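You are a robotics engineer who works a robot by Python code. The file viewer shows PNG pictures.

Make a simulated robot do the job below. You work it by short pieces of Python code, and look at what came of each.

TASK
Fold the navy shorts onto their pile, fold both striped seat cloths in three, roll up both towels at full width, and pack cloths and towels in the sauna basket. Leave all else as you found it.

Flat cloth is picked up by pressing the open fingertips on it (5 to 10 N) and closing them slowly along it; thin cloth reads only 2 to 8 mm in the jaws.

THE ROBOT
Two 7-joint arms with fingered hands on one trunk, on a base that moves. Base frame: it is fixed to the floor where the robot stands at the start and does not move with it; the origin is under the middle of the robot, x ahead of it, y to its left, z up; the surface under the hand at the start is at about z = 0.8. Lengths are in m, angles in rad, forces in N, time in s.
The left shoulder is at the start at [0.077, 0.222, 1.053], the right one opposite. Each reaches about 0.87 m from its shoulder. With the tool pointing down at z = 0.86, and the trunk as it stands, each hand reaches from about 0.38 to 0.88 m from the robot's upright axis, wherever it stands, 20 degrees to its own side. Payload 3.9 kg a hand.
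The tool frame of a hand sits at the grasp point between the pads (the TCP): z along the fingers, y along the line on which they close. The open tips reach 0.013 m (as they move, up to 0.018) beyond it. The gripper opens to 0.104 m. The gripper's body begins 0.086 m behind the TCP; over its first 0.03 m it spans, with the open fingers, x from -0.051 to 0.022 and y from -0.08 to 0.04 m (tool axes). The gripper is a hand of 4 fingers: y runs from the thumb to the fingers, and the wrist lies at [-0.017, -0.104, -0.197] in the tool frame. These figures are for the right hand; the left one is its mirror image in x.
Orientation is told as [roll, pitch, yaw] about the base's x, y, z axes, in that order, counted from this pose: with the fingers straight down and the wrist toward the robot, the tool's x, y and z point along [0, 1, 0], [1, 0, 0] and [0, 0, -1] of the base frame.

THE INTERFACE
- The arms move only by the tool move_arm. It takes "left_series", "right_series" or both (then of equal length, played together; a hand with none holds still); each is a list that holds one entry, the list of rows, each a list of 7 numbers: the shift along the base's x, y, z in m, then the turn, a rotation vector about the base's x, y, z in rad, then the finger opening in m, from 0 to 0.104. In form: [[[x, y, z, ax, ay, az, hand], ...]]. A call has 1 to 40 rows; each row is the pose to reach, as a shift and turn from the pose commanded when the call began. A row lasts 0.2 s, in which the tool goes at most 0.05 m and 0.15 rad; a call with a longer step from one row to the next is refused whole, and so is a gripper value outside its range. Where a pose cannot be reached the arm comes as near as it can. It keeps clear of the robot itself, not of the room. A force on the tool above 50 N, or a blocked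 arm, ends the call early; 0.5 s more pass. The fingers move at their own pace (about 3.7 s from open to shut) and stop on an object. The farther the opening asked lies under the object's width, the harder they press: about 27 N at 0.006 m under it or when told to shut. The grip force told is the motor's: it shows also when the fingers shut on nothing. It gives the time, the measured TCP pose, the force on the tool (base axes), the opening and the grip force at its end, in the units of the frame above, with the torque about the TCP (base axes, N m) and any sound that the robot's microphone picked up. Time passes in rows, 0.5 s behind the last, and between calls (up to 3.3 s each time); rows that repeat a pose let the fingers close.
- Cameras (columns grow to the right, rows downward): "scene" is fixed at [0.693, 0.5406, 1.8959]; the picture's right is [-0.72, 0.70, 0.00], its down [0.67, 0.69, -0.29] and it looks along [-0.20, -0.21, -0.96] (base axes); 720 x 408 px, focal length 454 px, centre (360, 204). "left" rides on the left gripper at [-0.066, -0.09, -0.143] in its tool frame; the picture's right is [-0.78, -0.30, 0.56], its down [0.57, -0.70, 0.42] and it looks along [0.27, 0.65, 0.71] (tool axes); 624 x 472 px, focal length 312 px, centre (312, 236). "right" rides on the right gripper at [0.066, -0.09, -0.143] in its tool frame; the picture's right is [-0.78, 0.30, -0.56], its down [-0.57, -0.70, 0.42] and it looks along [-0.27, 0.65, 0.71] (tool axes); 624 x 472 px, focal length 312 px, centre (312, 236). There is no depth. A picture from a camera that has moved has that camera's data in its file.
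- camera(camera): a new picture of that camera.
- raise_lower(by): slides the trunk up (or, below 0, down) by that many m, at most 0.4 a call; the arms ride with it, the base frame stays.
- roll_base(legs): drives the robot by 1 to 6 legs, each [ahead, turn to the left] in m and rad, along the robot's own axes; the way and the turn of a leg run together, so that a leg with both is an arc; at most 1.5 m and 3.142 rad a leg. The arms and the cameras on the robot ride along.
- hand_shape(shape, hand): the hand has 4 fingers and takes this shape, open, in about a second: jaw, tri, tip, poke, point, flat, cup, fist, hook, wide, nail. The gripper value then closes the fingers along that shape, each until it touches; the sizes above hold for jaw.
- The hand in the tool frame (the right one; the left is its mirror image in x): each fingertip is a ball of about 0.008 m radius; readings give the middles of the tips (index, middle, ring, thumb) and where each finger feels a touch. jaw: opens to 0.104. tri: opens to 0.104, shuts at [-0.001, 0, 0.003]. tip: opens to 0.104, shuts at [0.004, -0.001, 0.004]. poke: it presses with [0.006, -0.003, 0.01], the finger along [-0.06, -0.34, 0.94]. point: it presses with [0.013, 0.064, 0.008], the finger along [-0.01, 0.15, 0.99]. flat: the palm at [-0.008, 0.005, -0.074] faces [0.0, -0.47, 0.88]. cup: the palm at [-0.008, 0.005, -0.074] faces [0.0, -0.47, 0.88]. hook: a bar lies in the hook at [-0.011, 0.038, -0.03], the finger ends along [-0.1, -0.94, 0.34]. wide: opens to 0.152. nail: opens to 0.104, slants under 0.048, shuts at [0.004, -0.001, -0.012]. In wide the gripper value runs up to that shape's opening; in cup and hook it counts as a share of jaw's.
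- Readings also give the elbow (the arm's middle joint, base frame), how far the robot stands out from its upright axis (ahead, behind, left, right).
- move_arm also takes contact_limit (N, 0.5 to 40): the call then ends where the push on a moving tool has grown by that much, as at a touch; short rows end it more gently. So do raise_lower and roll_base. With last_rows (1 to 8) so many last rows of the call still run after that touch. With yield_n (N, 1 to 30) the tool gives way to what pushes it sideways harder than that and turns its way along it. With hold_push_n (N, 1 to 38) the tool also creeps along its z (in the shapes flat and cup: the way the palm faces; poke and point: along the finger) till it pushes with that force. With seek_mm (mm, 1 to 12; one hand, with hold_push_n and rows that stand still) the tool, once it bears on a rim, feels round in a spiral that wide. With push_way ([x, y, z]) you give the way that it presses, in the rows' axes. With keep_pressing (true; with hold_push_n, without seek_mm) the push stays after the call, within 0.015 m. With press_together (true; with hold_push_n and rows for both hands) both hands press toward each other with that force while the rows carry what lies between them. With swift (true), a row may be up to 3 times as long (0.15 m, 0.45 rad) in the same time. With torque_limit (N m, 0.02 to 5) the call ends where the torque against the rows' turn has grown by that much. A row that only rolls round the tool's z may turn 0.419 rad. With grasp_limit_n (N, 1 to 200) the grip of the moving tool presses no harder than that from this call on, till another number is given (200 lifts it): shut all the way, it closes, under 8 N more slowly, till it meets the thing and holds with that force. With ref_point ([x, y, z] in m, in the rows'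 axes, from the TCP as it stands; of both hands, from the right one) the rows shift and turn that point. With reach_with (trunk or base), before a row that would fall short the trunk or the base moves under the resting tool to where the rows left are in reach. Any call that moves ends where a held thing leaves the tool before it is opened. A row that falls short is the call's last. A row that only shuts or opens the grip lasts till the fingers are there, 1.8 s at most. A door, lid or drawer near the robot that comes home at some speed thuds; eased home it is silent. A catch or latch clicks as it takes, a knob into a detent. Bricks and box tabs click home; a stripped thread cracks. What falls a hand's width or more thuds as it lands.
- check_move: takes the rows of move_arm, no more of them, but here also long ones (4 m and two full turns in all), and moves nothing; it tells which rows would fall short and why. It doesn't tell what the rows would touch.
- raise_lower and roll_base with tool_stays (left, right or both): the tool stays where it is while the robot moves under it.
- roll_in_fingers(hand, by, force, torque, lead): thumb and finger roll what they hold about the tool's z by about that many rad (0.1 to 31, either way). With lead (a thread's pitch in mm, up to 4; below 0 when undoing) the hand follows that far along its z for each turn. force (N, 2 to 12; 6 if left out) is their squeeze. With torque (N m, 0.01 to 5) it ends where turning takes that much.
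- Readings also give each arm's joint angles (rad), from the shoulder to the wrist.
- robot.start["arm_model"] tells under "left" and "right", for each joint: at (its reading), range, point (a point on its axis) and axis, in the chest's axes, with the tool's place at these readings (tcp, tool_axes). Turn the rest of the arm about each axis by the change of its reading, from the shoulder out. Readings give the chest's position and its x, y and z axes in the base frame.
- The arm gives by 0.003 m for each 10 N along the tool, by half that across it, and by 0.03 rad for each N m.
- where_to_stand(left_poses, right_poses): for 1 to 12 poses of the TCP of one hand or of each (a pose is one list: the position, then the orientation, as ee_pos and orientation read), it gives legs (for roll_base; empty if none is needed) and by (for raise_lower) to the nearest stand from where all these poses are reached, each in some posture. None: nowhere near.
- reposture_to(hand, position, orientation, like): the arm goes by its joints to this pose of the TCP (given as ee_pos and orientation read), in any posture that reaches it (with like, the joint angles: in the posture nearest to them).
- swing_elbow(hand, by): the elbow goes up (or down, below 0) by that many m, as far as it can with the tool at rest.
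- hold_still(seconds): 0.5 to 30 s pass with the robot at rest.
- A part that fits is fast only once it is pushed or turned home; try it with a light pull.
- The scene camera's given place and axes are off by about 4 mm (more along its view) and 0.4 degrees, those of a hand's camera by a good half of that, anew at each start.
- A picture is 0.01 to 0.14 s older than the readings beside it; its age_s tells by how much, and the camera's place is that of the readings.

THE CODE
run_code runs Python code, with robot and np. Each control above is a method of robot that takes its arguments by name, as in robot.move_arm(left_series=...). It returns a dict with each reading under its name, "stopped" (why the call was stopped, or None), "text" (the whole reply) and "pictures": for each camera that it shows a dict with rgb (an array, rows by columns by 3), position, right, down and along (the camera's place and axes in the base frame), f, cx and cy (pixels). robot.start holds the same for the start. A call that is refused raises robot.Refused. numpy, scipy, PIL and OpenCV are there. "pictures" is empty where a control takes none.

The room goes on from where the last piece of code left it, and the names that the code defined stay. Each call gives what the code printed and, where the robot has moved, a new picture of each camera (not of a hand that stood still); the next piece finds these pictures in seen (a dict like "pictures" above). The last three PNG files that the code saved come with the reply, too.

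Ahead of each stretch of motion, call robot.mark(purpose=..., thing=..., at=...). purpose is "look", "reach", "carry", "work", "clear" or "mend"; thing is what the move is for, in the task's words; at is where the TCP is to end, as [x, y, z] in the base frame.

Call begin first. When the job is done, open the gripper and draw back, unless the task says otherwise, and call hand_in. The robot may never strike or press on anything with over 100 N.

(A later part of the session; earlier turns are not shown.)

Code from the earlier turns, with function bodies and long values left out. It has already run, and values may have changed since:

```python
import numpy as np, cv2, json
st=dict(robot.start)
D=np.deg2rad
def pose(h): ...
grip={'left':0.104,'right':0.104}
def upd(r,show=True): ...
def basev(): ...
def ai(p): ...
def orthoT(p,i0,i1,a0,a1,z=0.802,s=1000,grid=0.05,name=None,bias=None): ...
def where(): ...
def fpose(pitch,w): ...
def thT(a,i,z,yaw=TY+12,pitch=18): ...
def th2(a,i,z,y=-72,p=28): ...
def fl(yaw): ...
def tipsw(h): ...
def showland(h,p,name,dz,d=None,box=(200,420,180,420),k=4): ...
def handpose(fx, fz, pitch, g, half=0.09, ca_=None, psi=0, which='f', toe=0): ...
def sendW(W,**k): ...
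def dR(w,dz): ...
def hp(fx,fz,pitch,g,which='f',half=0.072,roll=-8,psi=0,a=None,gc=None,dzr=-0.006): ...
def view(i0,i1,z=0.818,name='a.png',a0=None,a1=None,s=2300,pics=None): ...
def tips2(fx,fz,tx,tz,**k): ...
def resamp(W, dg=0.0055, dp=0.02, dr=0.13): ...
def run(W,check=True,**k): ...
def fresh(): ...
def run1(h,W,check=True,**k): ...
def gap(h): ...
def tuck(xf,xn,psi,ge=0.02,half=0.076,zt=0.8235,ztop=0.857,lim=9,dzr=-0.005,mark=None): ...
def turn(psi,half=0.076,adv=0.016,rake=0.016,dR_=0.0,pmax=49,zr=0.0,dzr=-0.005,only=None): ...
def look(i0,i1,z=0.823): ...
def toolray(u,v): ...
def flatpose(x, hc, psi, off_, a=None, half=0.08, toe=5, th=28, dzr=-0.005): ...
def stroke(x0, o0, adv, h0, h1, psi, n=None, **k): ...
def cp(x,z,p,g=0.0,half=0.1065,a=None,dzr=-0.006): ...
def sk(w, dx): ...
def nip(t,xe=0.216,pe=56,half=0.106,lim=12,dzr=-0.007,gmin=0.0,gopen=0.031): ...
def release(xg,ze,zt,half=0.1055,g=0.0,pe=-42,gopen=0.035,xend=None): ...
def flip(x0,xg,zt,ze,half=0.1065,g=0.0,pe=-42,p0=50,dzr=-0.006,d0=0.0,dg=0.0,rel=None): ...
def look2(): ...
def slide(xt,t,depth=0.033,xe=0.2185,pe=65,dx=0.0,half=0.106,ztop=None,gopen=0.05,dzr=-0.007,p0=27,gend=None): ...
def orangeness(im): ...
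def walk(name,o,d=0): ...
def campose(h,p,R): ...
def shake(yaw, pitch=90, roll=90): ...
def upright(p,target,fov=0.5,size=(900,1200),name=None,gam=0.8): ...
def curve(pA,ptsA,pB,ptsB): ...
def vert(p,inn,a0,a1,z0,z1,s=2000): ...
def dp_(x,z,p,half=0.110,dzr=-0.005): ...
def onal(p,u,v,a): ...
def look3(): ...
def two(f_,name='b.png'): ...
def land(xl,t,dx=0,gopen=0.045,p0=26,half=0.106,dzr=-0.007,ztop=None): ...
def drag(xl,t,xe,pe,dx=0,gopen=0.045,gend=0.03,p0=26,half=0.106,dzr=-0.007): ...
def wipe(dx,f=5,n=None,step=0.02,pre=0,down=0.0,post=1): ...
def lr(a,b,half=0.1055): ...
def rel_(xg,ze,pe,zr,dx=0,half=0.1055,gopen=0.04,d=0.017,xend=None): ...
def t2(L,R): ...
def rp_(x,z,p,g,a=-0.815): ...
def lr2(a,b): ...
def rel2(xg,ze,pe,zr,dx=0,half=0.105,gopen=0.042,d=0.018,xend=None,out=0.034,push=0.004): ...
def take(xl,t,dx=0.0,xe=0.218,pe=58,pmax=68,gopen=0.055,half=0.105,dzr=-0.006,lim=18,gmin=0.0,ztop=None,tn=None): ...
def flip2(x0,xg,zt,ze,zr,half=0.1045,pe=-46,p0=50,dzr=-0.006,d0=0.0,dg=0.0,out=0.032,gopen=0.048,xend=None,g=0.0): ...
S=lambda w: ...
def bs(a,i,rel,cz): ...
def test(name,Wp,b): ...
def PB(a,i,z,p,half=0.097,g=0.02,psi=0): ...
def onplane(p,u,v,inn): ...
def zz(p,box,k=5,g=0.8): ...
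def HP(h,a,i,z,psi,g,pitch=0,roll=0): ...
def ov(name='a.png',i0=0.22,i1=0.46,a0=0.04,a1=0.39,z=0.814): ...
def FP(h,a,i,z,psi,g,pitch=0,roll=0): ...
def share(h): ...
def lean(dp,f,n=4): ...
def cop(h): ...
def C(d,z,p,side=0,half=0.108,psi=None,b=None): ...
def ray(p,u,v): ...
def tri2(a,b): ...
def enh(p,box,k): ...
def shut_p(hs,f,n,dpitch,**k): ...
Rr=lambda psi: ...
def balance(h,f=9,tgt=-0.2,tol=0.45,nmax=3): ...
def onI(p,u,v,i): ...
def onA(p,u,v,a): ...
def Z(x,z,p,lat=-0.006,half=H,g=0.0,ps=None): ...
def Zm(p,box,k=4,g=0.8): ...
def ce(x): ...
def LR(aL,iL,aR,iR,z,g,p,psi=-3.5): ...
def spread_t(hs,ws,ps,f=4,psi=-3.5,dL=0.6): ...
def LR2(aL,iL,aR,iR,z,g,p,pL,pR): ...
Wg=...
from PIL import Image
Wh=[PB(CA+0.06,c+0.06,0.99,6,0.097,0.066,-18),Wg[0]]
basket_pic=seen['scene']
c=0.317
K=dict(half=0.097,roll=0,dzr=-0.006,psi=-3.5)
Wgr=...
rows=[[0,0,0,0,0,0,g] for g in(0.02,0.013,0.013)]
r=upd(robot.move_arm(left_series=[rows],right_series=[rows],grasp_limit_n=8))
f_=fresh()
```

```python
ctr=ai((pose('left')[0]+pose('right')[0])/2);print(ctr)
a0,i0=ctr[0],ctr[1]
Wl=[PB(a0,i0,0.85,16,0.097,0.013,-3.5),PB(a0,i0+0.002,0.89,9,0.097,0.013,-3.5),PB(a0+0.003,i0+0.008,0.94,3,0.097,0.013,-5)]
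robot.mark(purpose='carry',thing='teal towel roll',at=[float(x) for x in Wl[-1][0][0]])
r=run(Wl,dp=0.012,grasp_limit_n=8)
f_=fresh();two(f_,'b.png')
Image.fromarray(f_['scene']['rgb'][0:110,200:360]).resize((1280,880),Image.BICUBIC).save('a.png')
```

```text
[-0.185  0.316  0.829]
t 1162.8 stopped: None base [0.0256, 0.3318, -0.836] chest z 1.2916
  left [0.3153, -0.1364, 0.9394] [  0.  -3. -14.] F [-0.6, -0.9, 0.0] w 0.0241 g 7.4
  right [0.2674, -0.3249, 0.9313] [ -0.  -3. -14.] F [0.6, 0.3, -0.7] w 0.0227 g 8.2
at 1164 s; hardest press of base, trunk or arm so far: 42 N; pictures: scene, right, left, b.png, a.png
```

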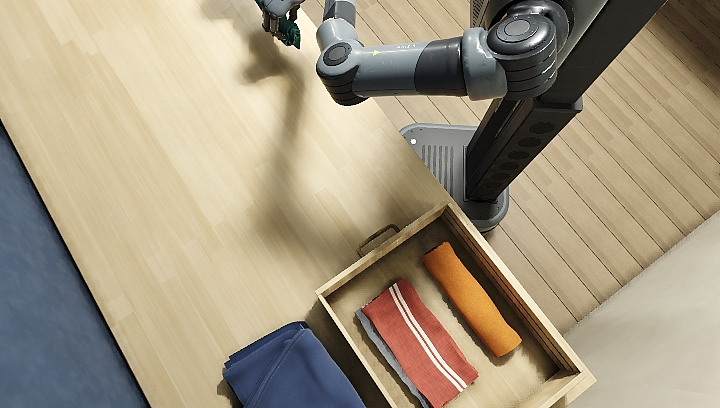

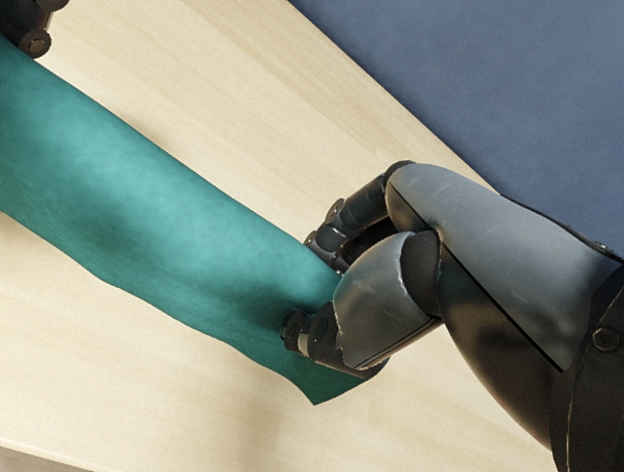

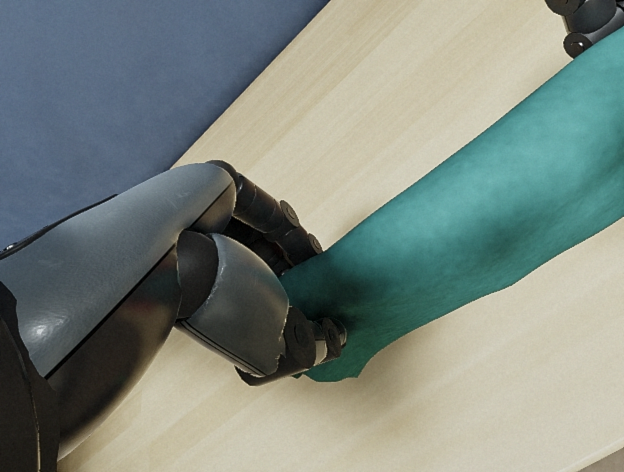

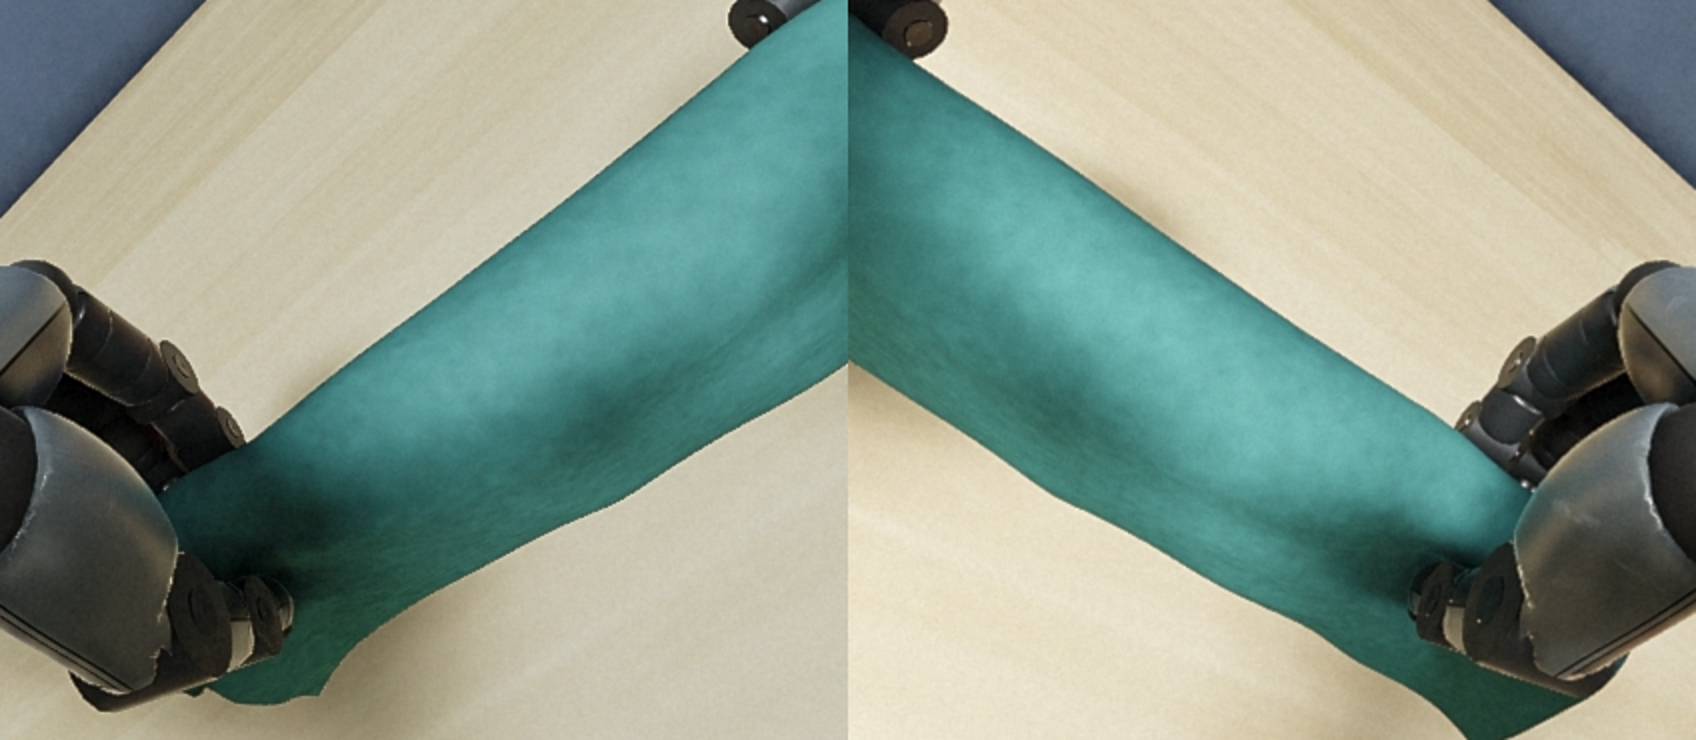

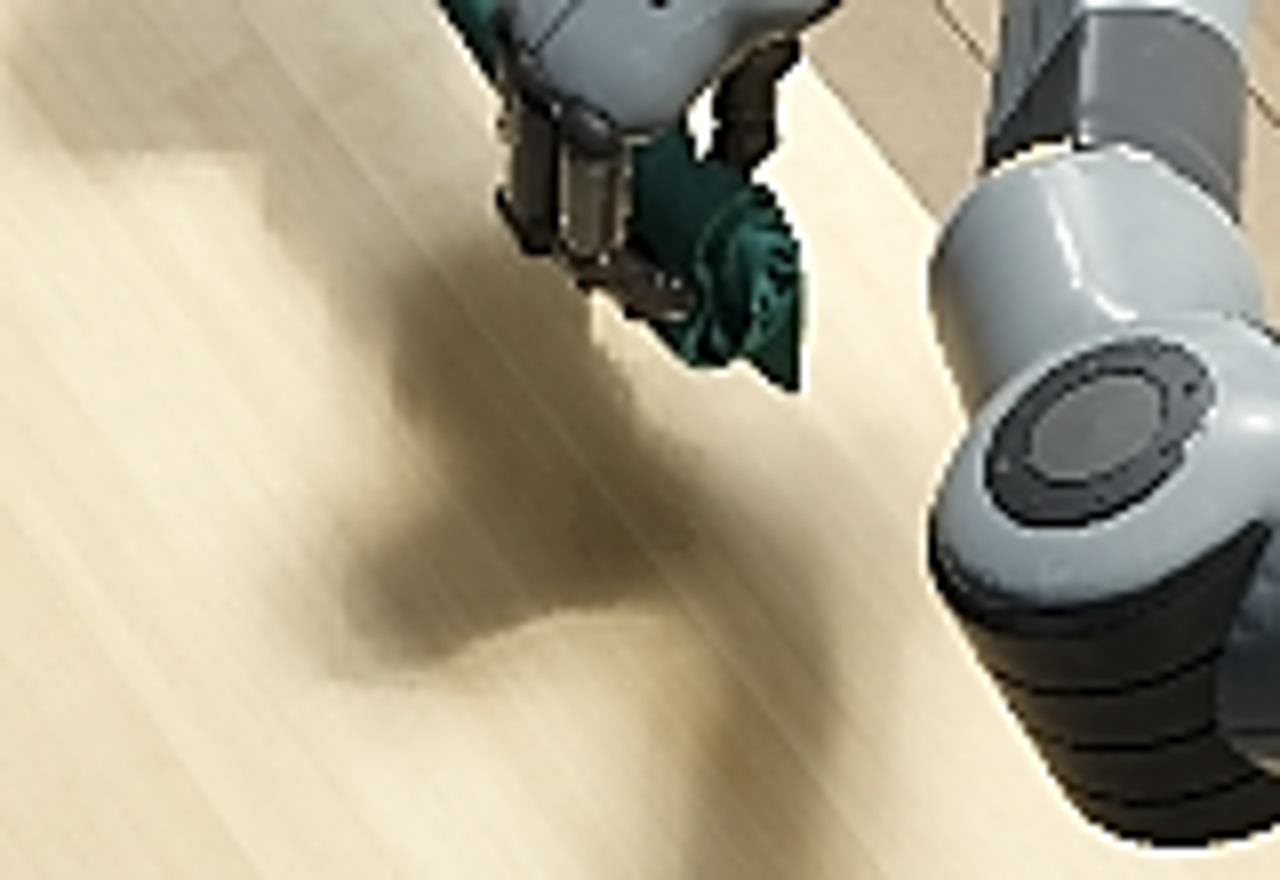

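```python
b0=np.array(ai(st['robot x, y, heading'][:2]))[:2]
def rotai(p,deg):  # turn a point (along,in) about the base, + = to the left
    d=np.array(p)-b0;t=D(deg)
    return b0+np.array([d[0]*np.cos(t)+d[1]*np.sin(t),-d[0]*np.sin(t)+d[1]*np.cos(t)])
TURN=61
tg=rotai((0.712,0.50),-TURN);print(tg)
s=np.array([a0+0.003,i0+0.008])
Wc=[]
for u in(0.25,0.5,0.75,1.0):
    p=s+(tg-s)*u
    Wc.append(PB(p[0],p[1],0.94+0.10*min(1,u*1.6),3-5*u,0.097,0.013,-5+(-TURN+5)*u))
test('carry',Wc,basev())
run(Wc,check='only',dp=0.025,dr=0.09)
cT=0.438
Wd=[PB(0.712,0.50,1.04,-2,0.097,0.013),PB(0.712,cT+0.055,0.95,-3,0.097,0.013),PB(0.712,cT+0.05,0.905,-4,0.097,0.013),PB(0.712,cT+0.026,0.869,-4,0.097,0.013),PB(0.712,cT,0.846,-4,0.097,0.013)]
test('down',Wc+Wd,bs(b0[0],b0[1],22,1.291)) if False else None
```

```text
[0.05617769 0.56136535]
carry
   l e0.000 m0.45 rim0.35 elb[0.34, 0.44, 1.22] d0.47 | e0.000 m0.55 rim0.36 elb[0.43, 0.47, 1.26] d0.44 | e0.000 m0.60 rim0.38 elb[0.49, 0.47, 1.3] d0.45 | e0.000 m0.81 rim0.39 elb[0.51, 0.46, 1.31] d0.50
   r e0.000 m0.69 rim0.74 elb[-0.18, -0.08, 1.3] d0.47 | e0.000 m0.60 rim0.67 elb[-0.18, -0.04, 1.29] d0.45 | e0.000 m0.66 rim0.60 elb[-0.15, 0.04, 1.29] d0.46 | e0.000 m0.45 rim0.53 elb[-0.09, 0.12, 1.27] d0.51
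CHECK 16 every row is in reach
at 1164 s; hardest press of base, trunk or arm so far: 42 N; pictures: scene
```

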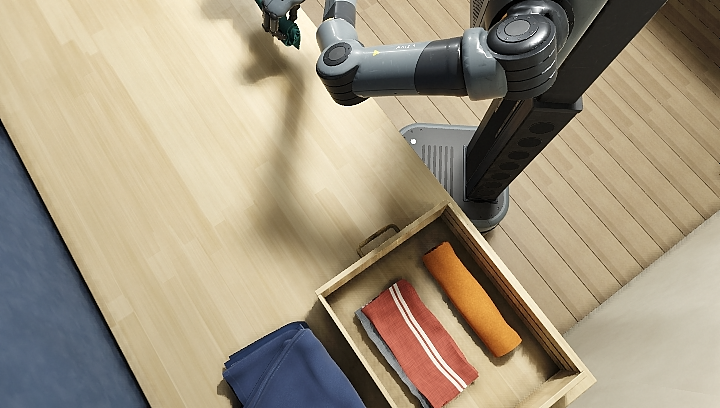

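```python
robot.mark(purpose='carry',thing='teal towel roll',at=[float(x) for x in Wd[0][0][0]])
r=run(Wc,dp=0.025,dr=0.09,grasp_limit_n=8)
ok=r is not None and r['stopped'] is None and min(r['left_gripper_width'],r['right_gripper_width'])>0.017
if ok:
    r=upd(robot.roll_base(legs=[[0,float(D(TURN))]]))
    where()
    for h in('left','right'): print(h,ai(pose(h)[0]))
    test('down',Wd,basev())
f_=fresh();two(f_,'b.png')
Image.fromarray(orthoT(f_['scene'],0.24,0.66,0.48,1.0,z=0.825,s=1800,grid=0.05)).save('bk.png')
```

```text
t 1168.4 stopped: None base [0.0256, 0.3318, -0.836] chest z 1.2904
  left [0.6563, 0.0018, 1.0386] [ -0.   2. -70.] F [-1.1, -0.7, 0.1] w 0.0189 g 8.7
  right [0.4732, -0.0653, 1.0336] [  0.   2. -70.] F [1.1, 0.1, -0.7] w 0.021 g 7.6
t 1171.8 stopped: None base [0.0204, 0.3339, 0.246] chest z 1.2904
  left [0.614, 0.7359, 1.0384] [-0.  2. -8.] F [0.1, -0.9, 0.2] w 0.0191 g 8.0
  right [0.5863, 0.5438, 1.033] [ 0.  2. -8.] F [0.3, 1.4, -0.5] w 0.0208 g 7.8
base [ 0.333 -0.032] rel 23.1 chest 1.2904 elbows [0.849 0.047 1.306] [0.261 0.412 1.273]
left [0.823 0.492 1.038]
right [0.629 0.494 1.033]
down
   l e0.000 m0.85 rim0.34 elb[0.84, 0.06, 1.3] d0.51 | e0.000 m0.94 rim0.27 elb[0.84, 0.07, 1.27] d0.53 | e0.000 m1.01 rim0.23 elb[0.83, 0.07, 1.25] d0.54 | e0.000 m1.00 rim0.19 elb[0.84, 0.06, 1.23] d0.54 | e0.000 m0.96 rim0.16 elb[0.84, 0.04, 1.22] d0.53
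   r e0.000 m0.46 rim0.33 elb[0.25, 0.41, 1.27] d0.51 | e0.000 m0.58 rim0.25 elb[0.26, 0.4, 1.23] d0.53 | e0.000 m0.65 rim0.21 elb[0.26, 0.39, 1.21] d0.54 | e0.000 m0.66 rim0.17 elb[0.27, 0.38, 1.19] d0.55 | e0.000 m0.65 rim0.15 elb[0.28, 0.37, 1.18] d0.55
at 1172 s; hardest press of base, trunk or arm so far: 42 N; pictures: scene, right, left, b.png, bk.png
```

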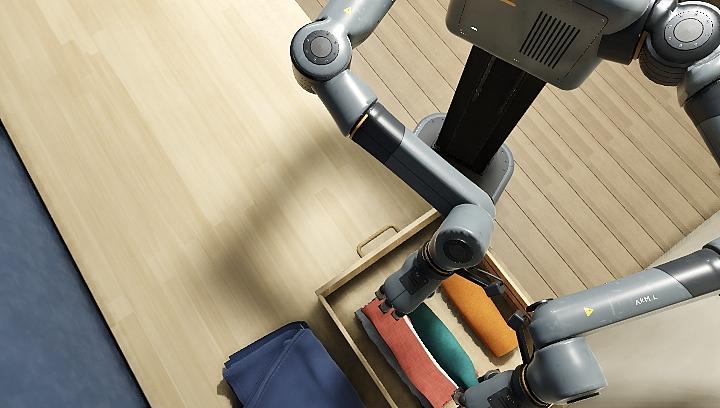

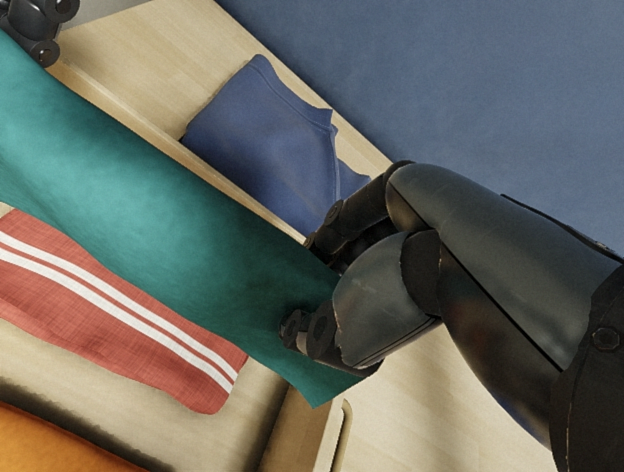

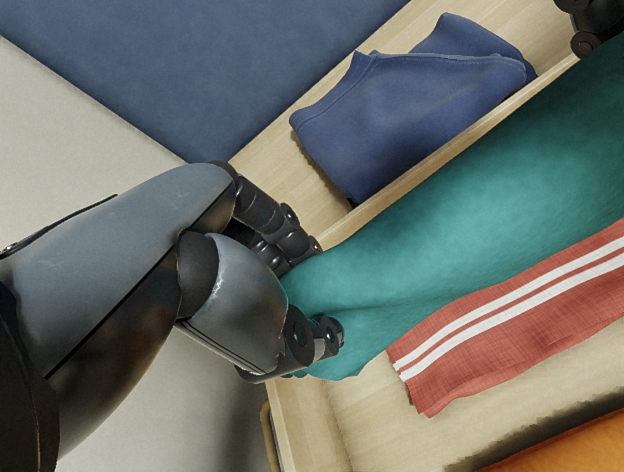

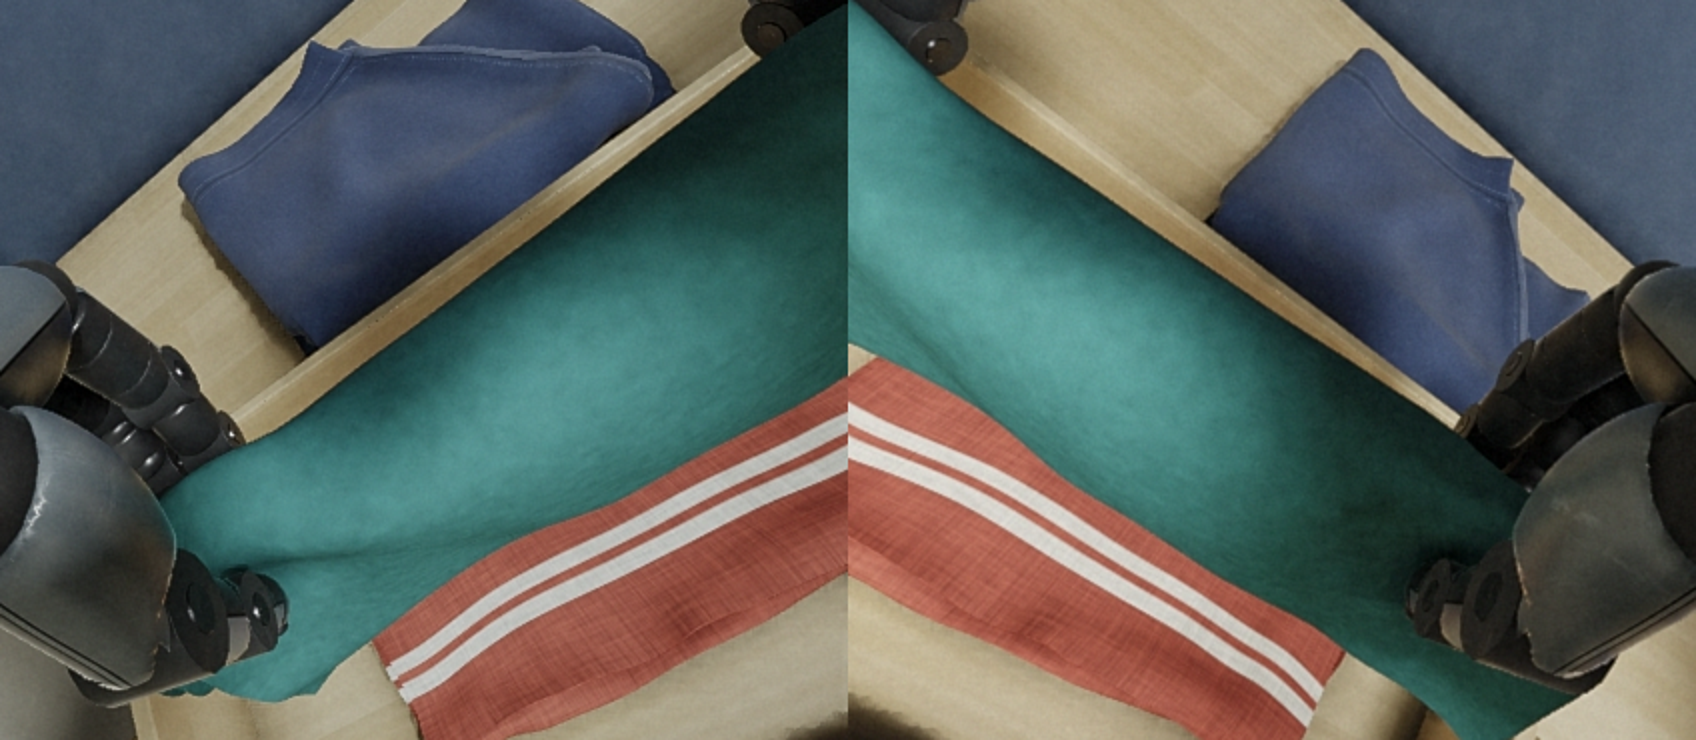

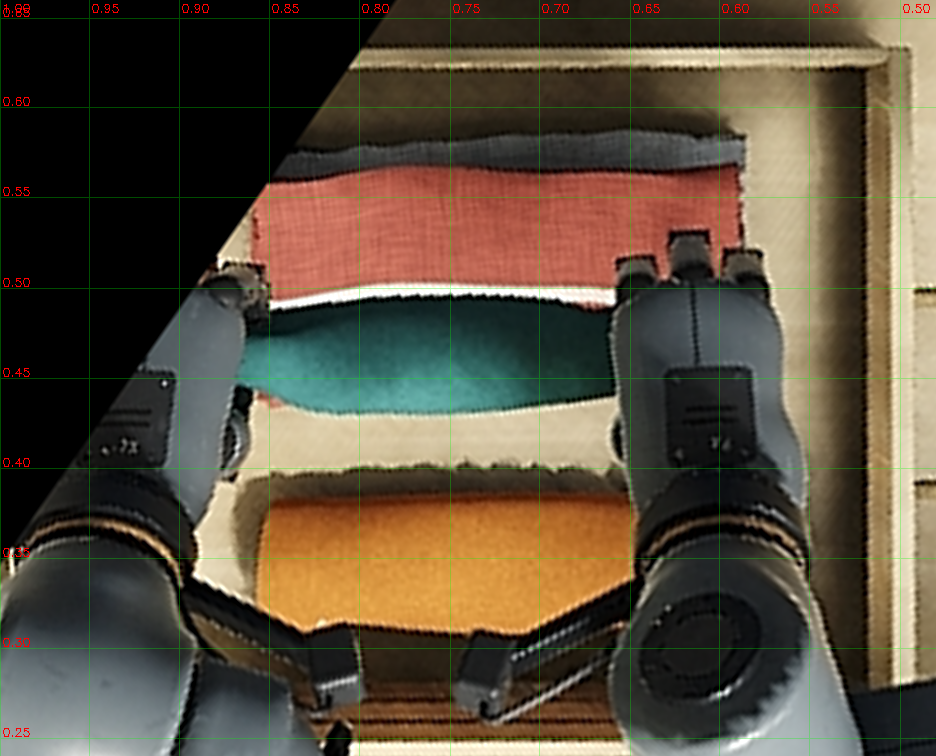

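```python
AT=0.716;cT=0.436
Wd=[PB(AT,cT+0.056,0.95,-3,0.097,0.013),PB(AT,cT+0.052,0.91,-4,0.097,0.013),PB(AT,cT+0.028,0.875,-4,0.097,0.013)]
We=[PB(AT,cT+0.006,0.856,-4,0.097,0.013),PB(AT,cT,0.846,-4,0.097,0.013)]
robot.mark(purpose='carry',thing='teal towel roll',at=[float(x) for x in We[-1][0][0]])
r=run(Wd,dp=0.015,grasp_limit_n=8)
if r is not None and r['stopped'] is None:
    r=run(We,dp=0.006,contact_limit=5,grasp_limit_n=8)
for h in('left','right'):
    print(h,[ai(t).round(3).tolist() for t in tipsw(h)])
f_=fresh();two(f_,'b.png')
Image.fromarray(orthoT(f_['scene'],0.24,0.66,0.48,1.0,z=0.835,s=1800,grid=0.05)).save('bk.png')
```

```text
t 1175.8 stopped: None base [0.0204, 0.3339, 0.244] chest z 1.2896
  left [0.586, 0.7306, 0.8765] [ 0.  4. -9.] F [0.3, -0.5, 0.2] w 0.0189 g 7.3
  right [0.555, 0.5392, 0.8696] [-0.  4. -9.] F [0.2, 0.8, -0.6] w 0.0208 g 7.5
t 1178.0 stopped: None base [0.0204, 0.334, 0.244] chest z 1.2899
  left [0.5576, 0.7347, 0.8479] [ 0.  4. -9.] F [1.1, -0.8, 3.9] w 0.0191 g 8.0
  right [0.5266, 0.5437, 0.8411] [ 0.  4. -9.] F [1.6, 1.1, 2.6] w 0.021 g 8.0
left [[0.805, 0.451, 0.844], [0.824, 0.451, 0.844], [0.842, 0.448, 0.847], [0.814, 0.416, 0.846]]
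right [[0.627, 0.452, 0.837], [0.608, 0.452, 0.836], [0.588, 0.449, 0.84], [0.621, 0.416, 0.84]]
at 1178 s; hardest press of base, trunk or arm so far: 42 N; pictures: scene, right, left, b.png, bk.png
```

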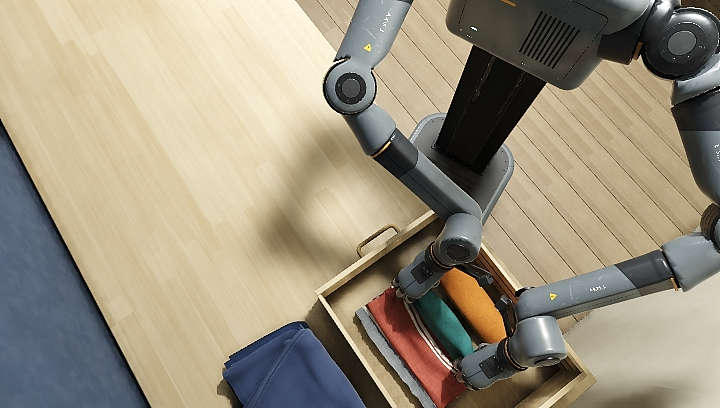

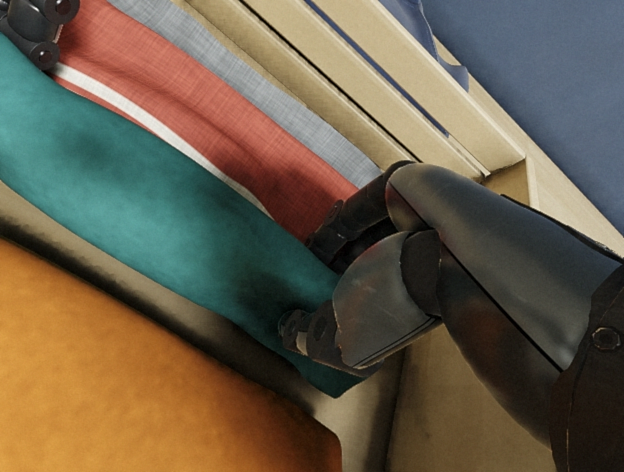

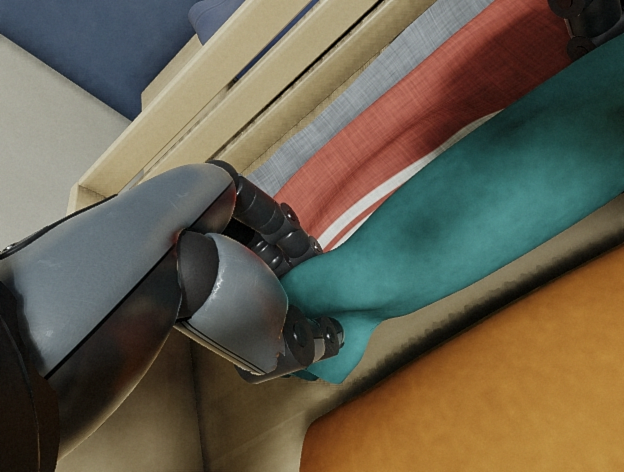

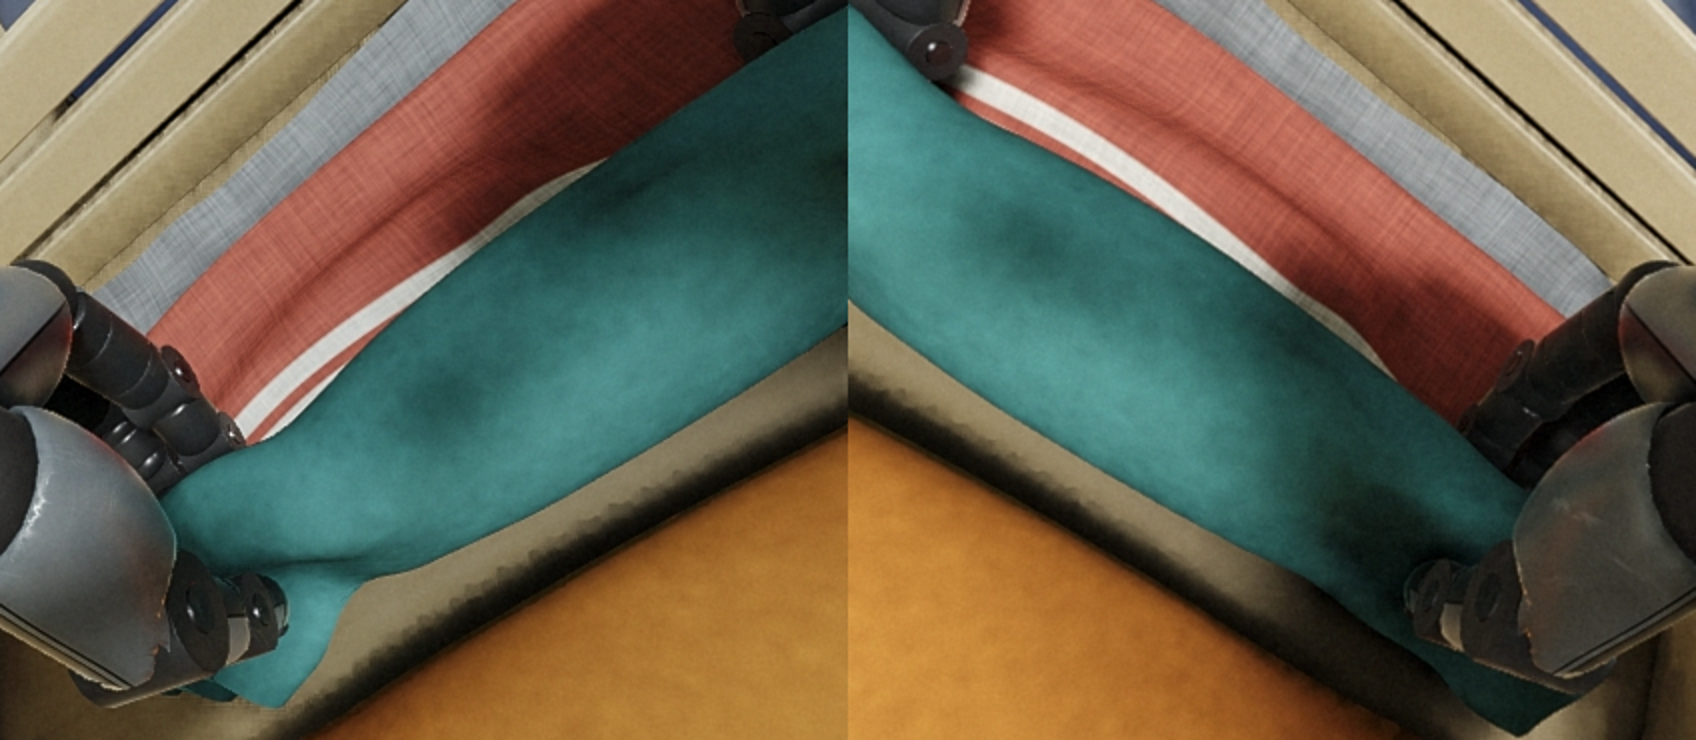

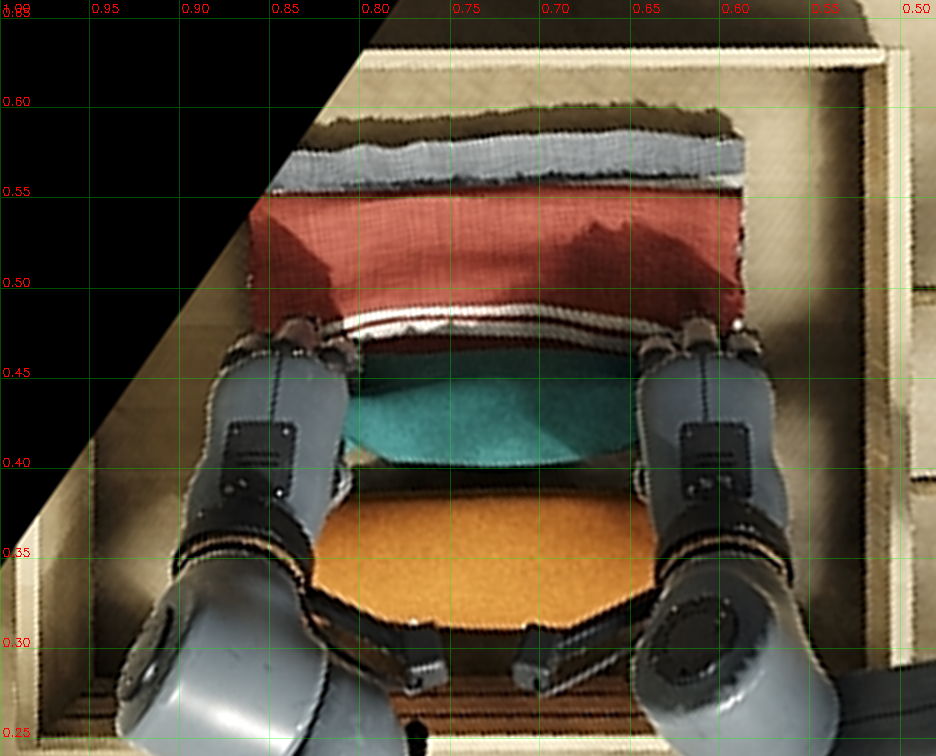

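```python
Wo=[PB(AT,cT-0.001,0.852,-3,0.097,0.04),PB(AT,cT-0.001,0.858,-2,0.097,0.062)]
Wu=[PB(AT,cT,0.90,-2,0.097,0.066),PB(AT,cT+0.02,0.99,0,0.097,0.066)]
robot.mark(purpose='clear',thing='teal towel roll',at=[float(x) for x in Wu[-1][0][0]])
rows=[[0,0,0.004,0,0,0,0.036],[0,0,0.004,0,0,0,0.04]]
r=upd(robot.move_arm(left_series=[rows],right_series=[rows]))
for h in('left','right'): grip[h]=0.04
r=run(Wo[1:])
print([r[h+'_grip_force'] for h in('left','right')])
if r is not None and min(r['left_gripper_width'],r['right_gripper_width'])>0.052 and max(r['left_grip_force'],r['right_grip_force'])<3:
    r=run(Wu,dp=0.02)
f_=fresh();two(f_,'b.png')
Image.fromarray(orthoT(f_['scene'],0.24,0.66,0.48,1.0,z=0.835,s=1800,grid=0.05)).save('bk.png')
```

```text
t 1179.4 stopped: None base [0.0204, 0.3339, 0.244] chest z 1.2898
  left [0.557, 0.7351, 0.8494] [ 0.  4. -9.] F [0.0, -0.3, 0.8] w 0.0389 g 6.1
  right [0.5266, 0.5441, 0.8439] [ 0.  4. -9.] F [0.3, 0.1, 0.1] w 0.0374 g 5.3
t 1181.2 stopped: None base [0.0204, 0.3339, 0.244] chest z 1.2907
  left [0.5572, 0.7359, 0.8582] [ 0.  2. -9.] F [0.1, -0.4, 0.1] w 0.0607 g 0.2
  right [0.5273, 0.5436, 0.8517] [ 0.  2. -9.] F [0.4, 0.4, -0.4] w 0.0598 g 0.1
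[0.2, 0.1]
t 1183.0 stopped: None base [0.0204, 0.3339, 0.244] chest z 1.2908
  left [0.5764, 0.731, 0.9899] [-0.  0. -9.] F [0.0, -0.3, 0.2] w 0.0645 g 0.0
  right [0.5463, 0.5403, 0.9844] [-0. -0. -9.] F [0.4, 0.4, -0.3] w 0.0649 g 0.1
at 1183 s; hardest press of base, trunk or arm so far: 42 N; pictures: scene, right, left, b.png, bk.png
```

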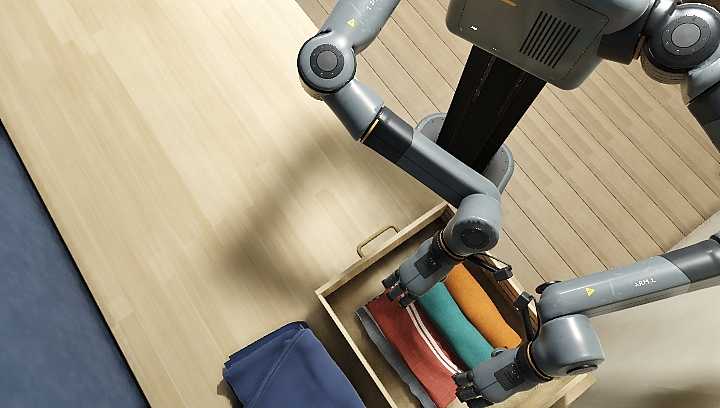

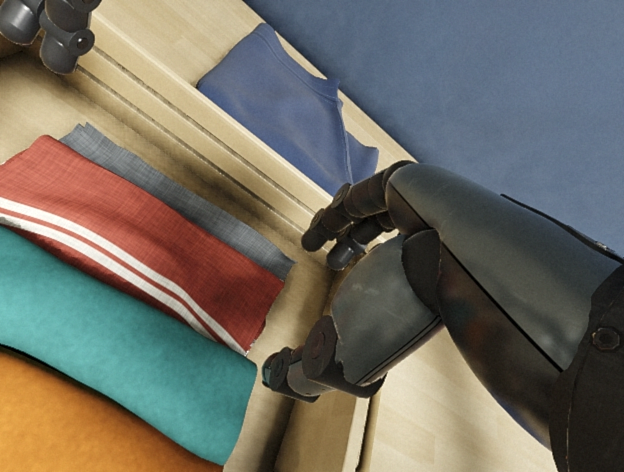

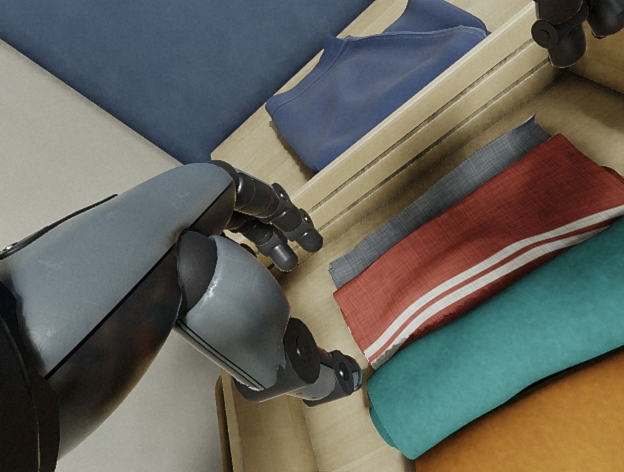

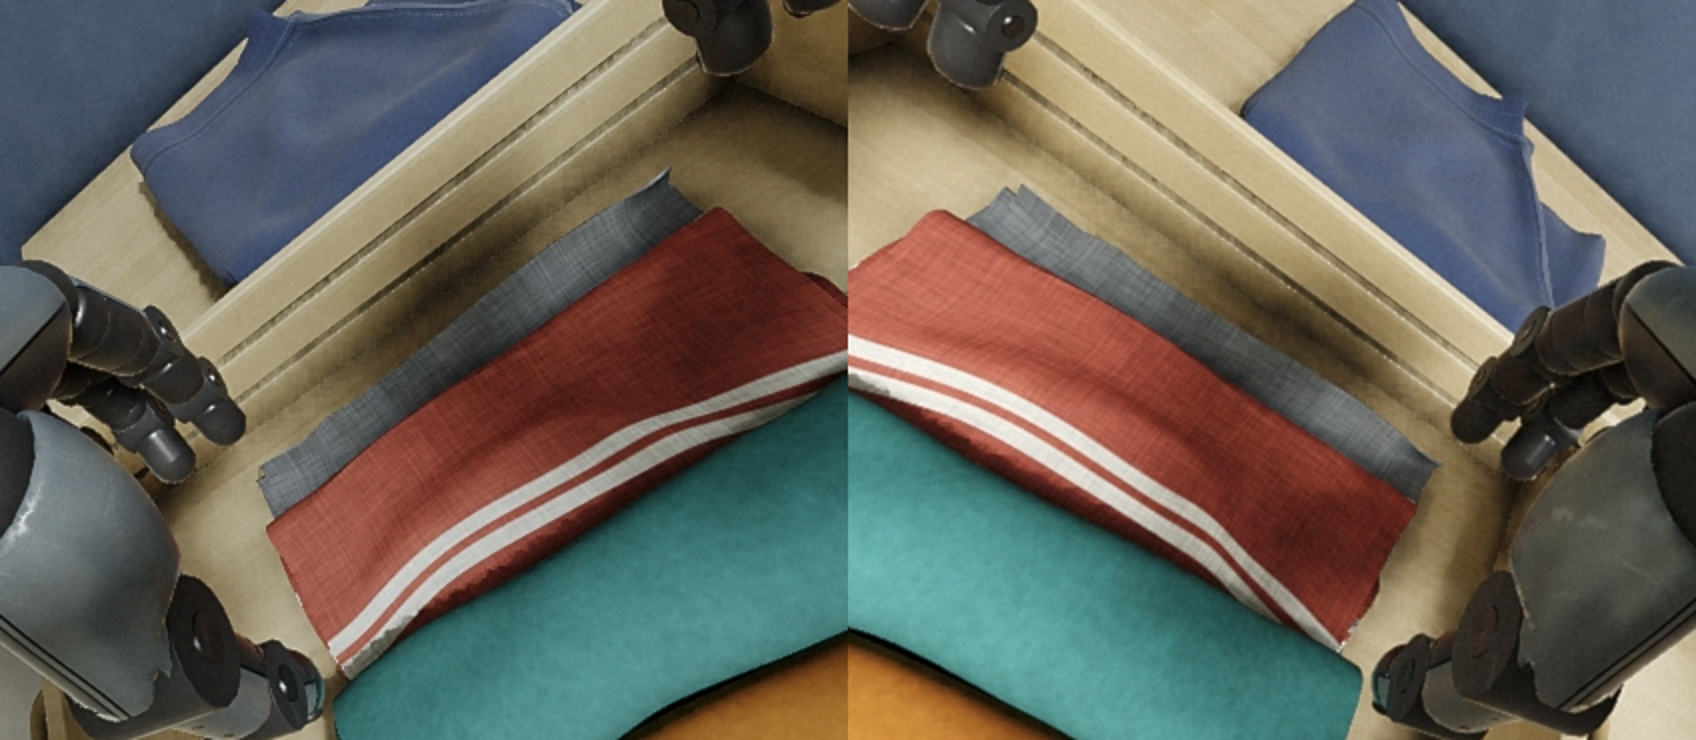

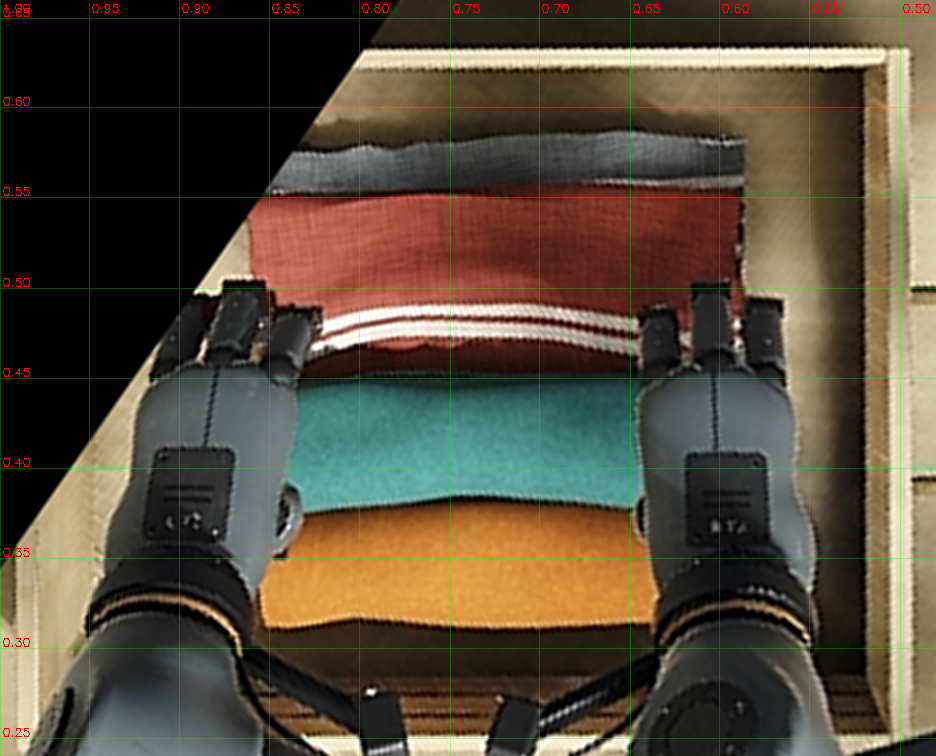

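```python
f_top=f_
Wx=[PB(0.66,0.45,1.04,0,0.10,0.075,3),PB(0.36,0.44,1.06,0,0.12,0.09,8)]
test('out',Wx,basev())
robot.mark(purpose='clear',thing='sauna basket',at=[float(x) for x in Wx[-1][0][0]])
r=run(Wx,dp=0.035,grasp_limit_n=200)
f_=fresh()
Image.fromarray(orthoT(f_['scene'],0.24,0.66,0.48,1.0,z=0.835,s=2200,grid=0.05)).save('bk.png')
Image.fromarray(((f_['scene']['rgb'][190:408,200:610]/255.)**0.8*255).astype(np.uint8)).resize((1640,872),Image.LANCZOS).save('sc.png')
Image.fromarray(np.hstack([((f_top[h]['rgb'][200:472,u:u+340]/255.)**0.7*255).astype(np.uint8) for h,u in(('left',284),('right',0))])).resize((1700,680),Image.BICUBIC).save('b.png')
```

```text
out
   l e0.000 m0.49 rim0.33 elb[0.86, 0.01, 1.31] d0.43 | e0.000 m0.27 rim0.34 elb[0.79, 0.15, 1.26] d0.37
   r e0.000 m0.37 rim0.32 elb[0.2, 0.42, 1.27] d0.44 | e0.009 m0.06 rim0.31 elb[0.26, 0.11, 1.02] d0.26
CHECK 12 right hand would fall short: row 12 (row 12: the arm would meet the robot's body; short by 0.004 m and 0.0 rad; another posture of the arm reaches the last pose; with reach_with the robot looks for a place from which the rows are in reach)
at 1183 s; hardest press of base, trunk or arm so far: 42 N; pictures: scene, bk.png, sc.png, b.png
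```

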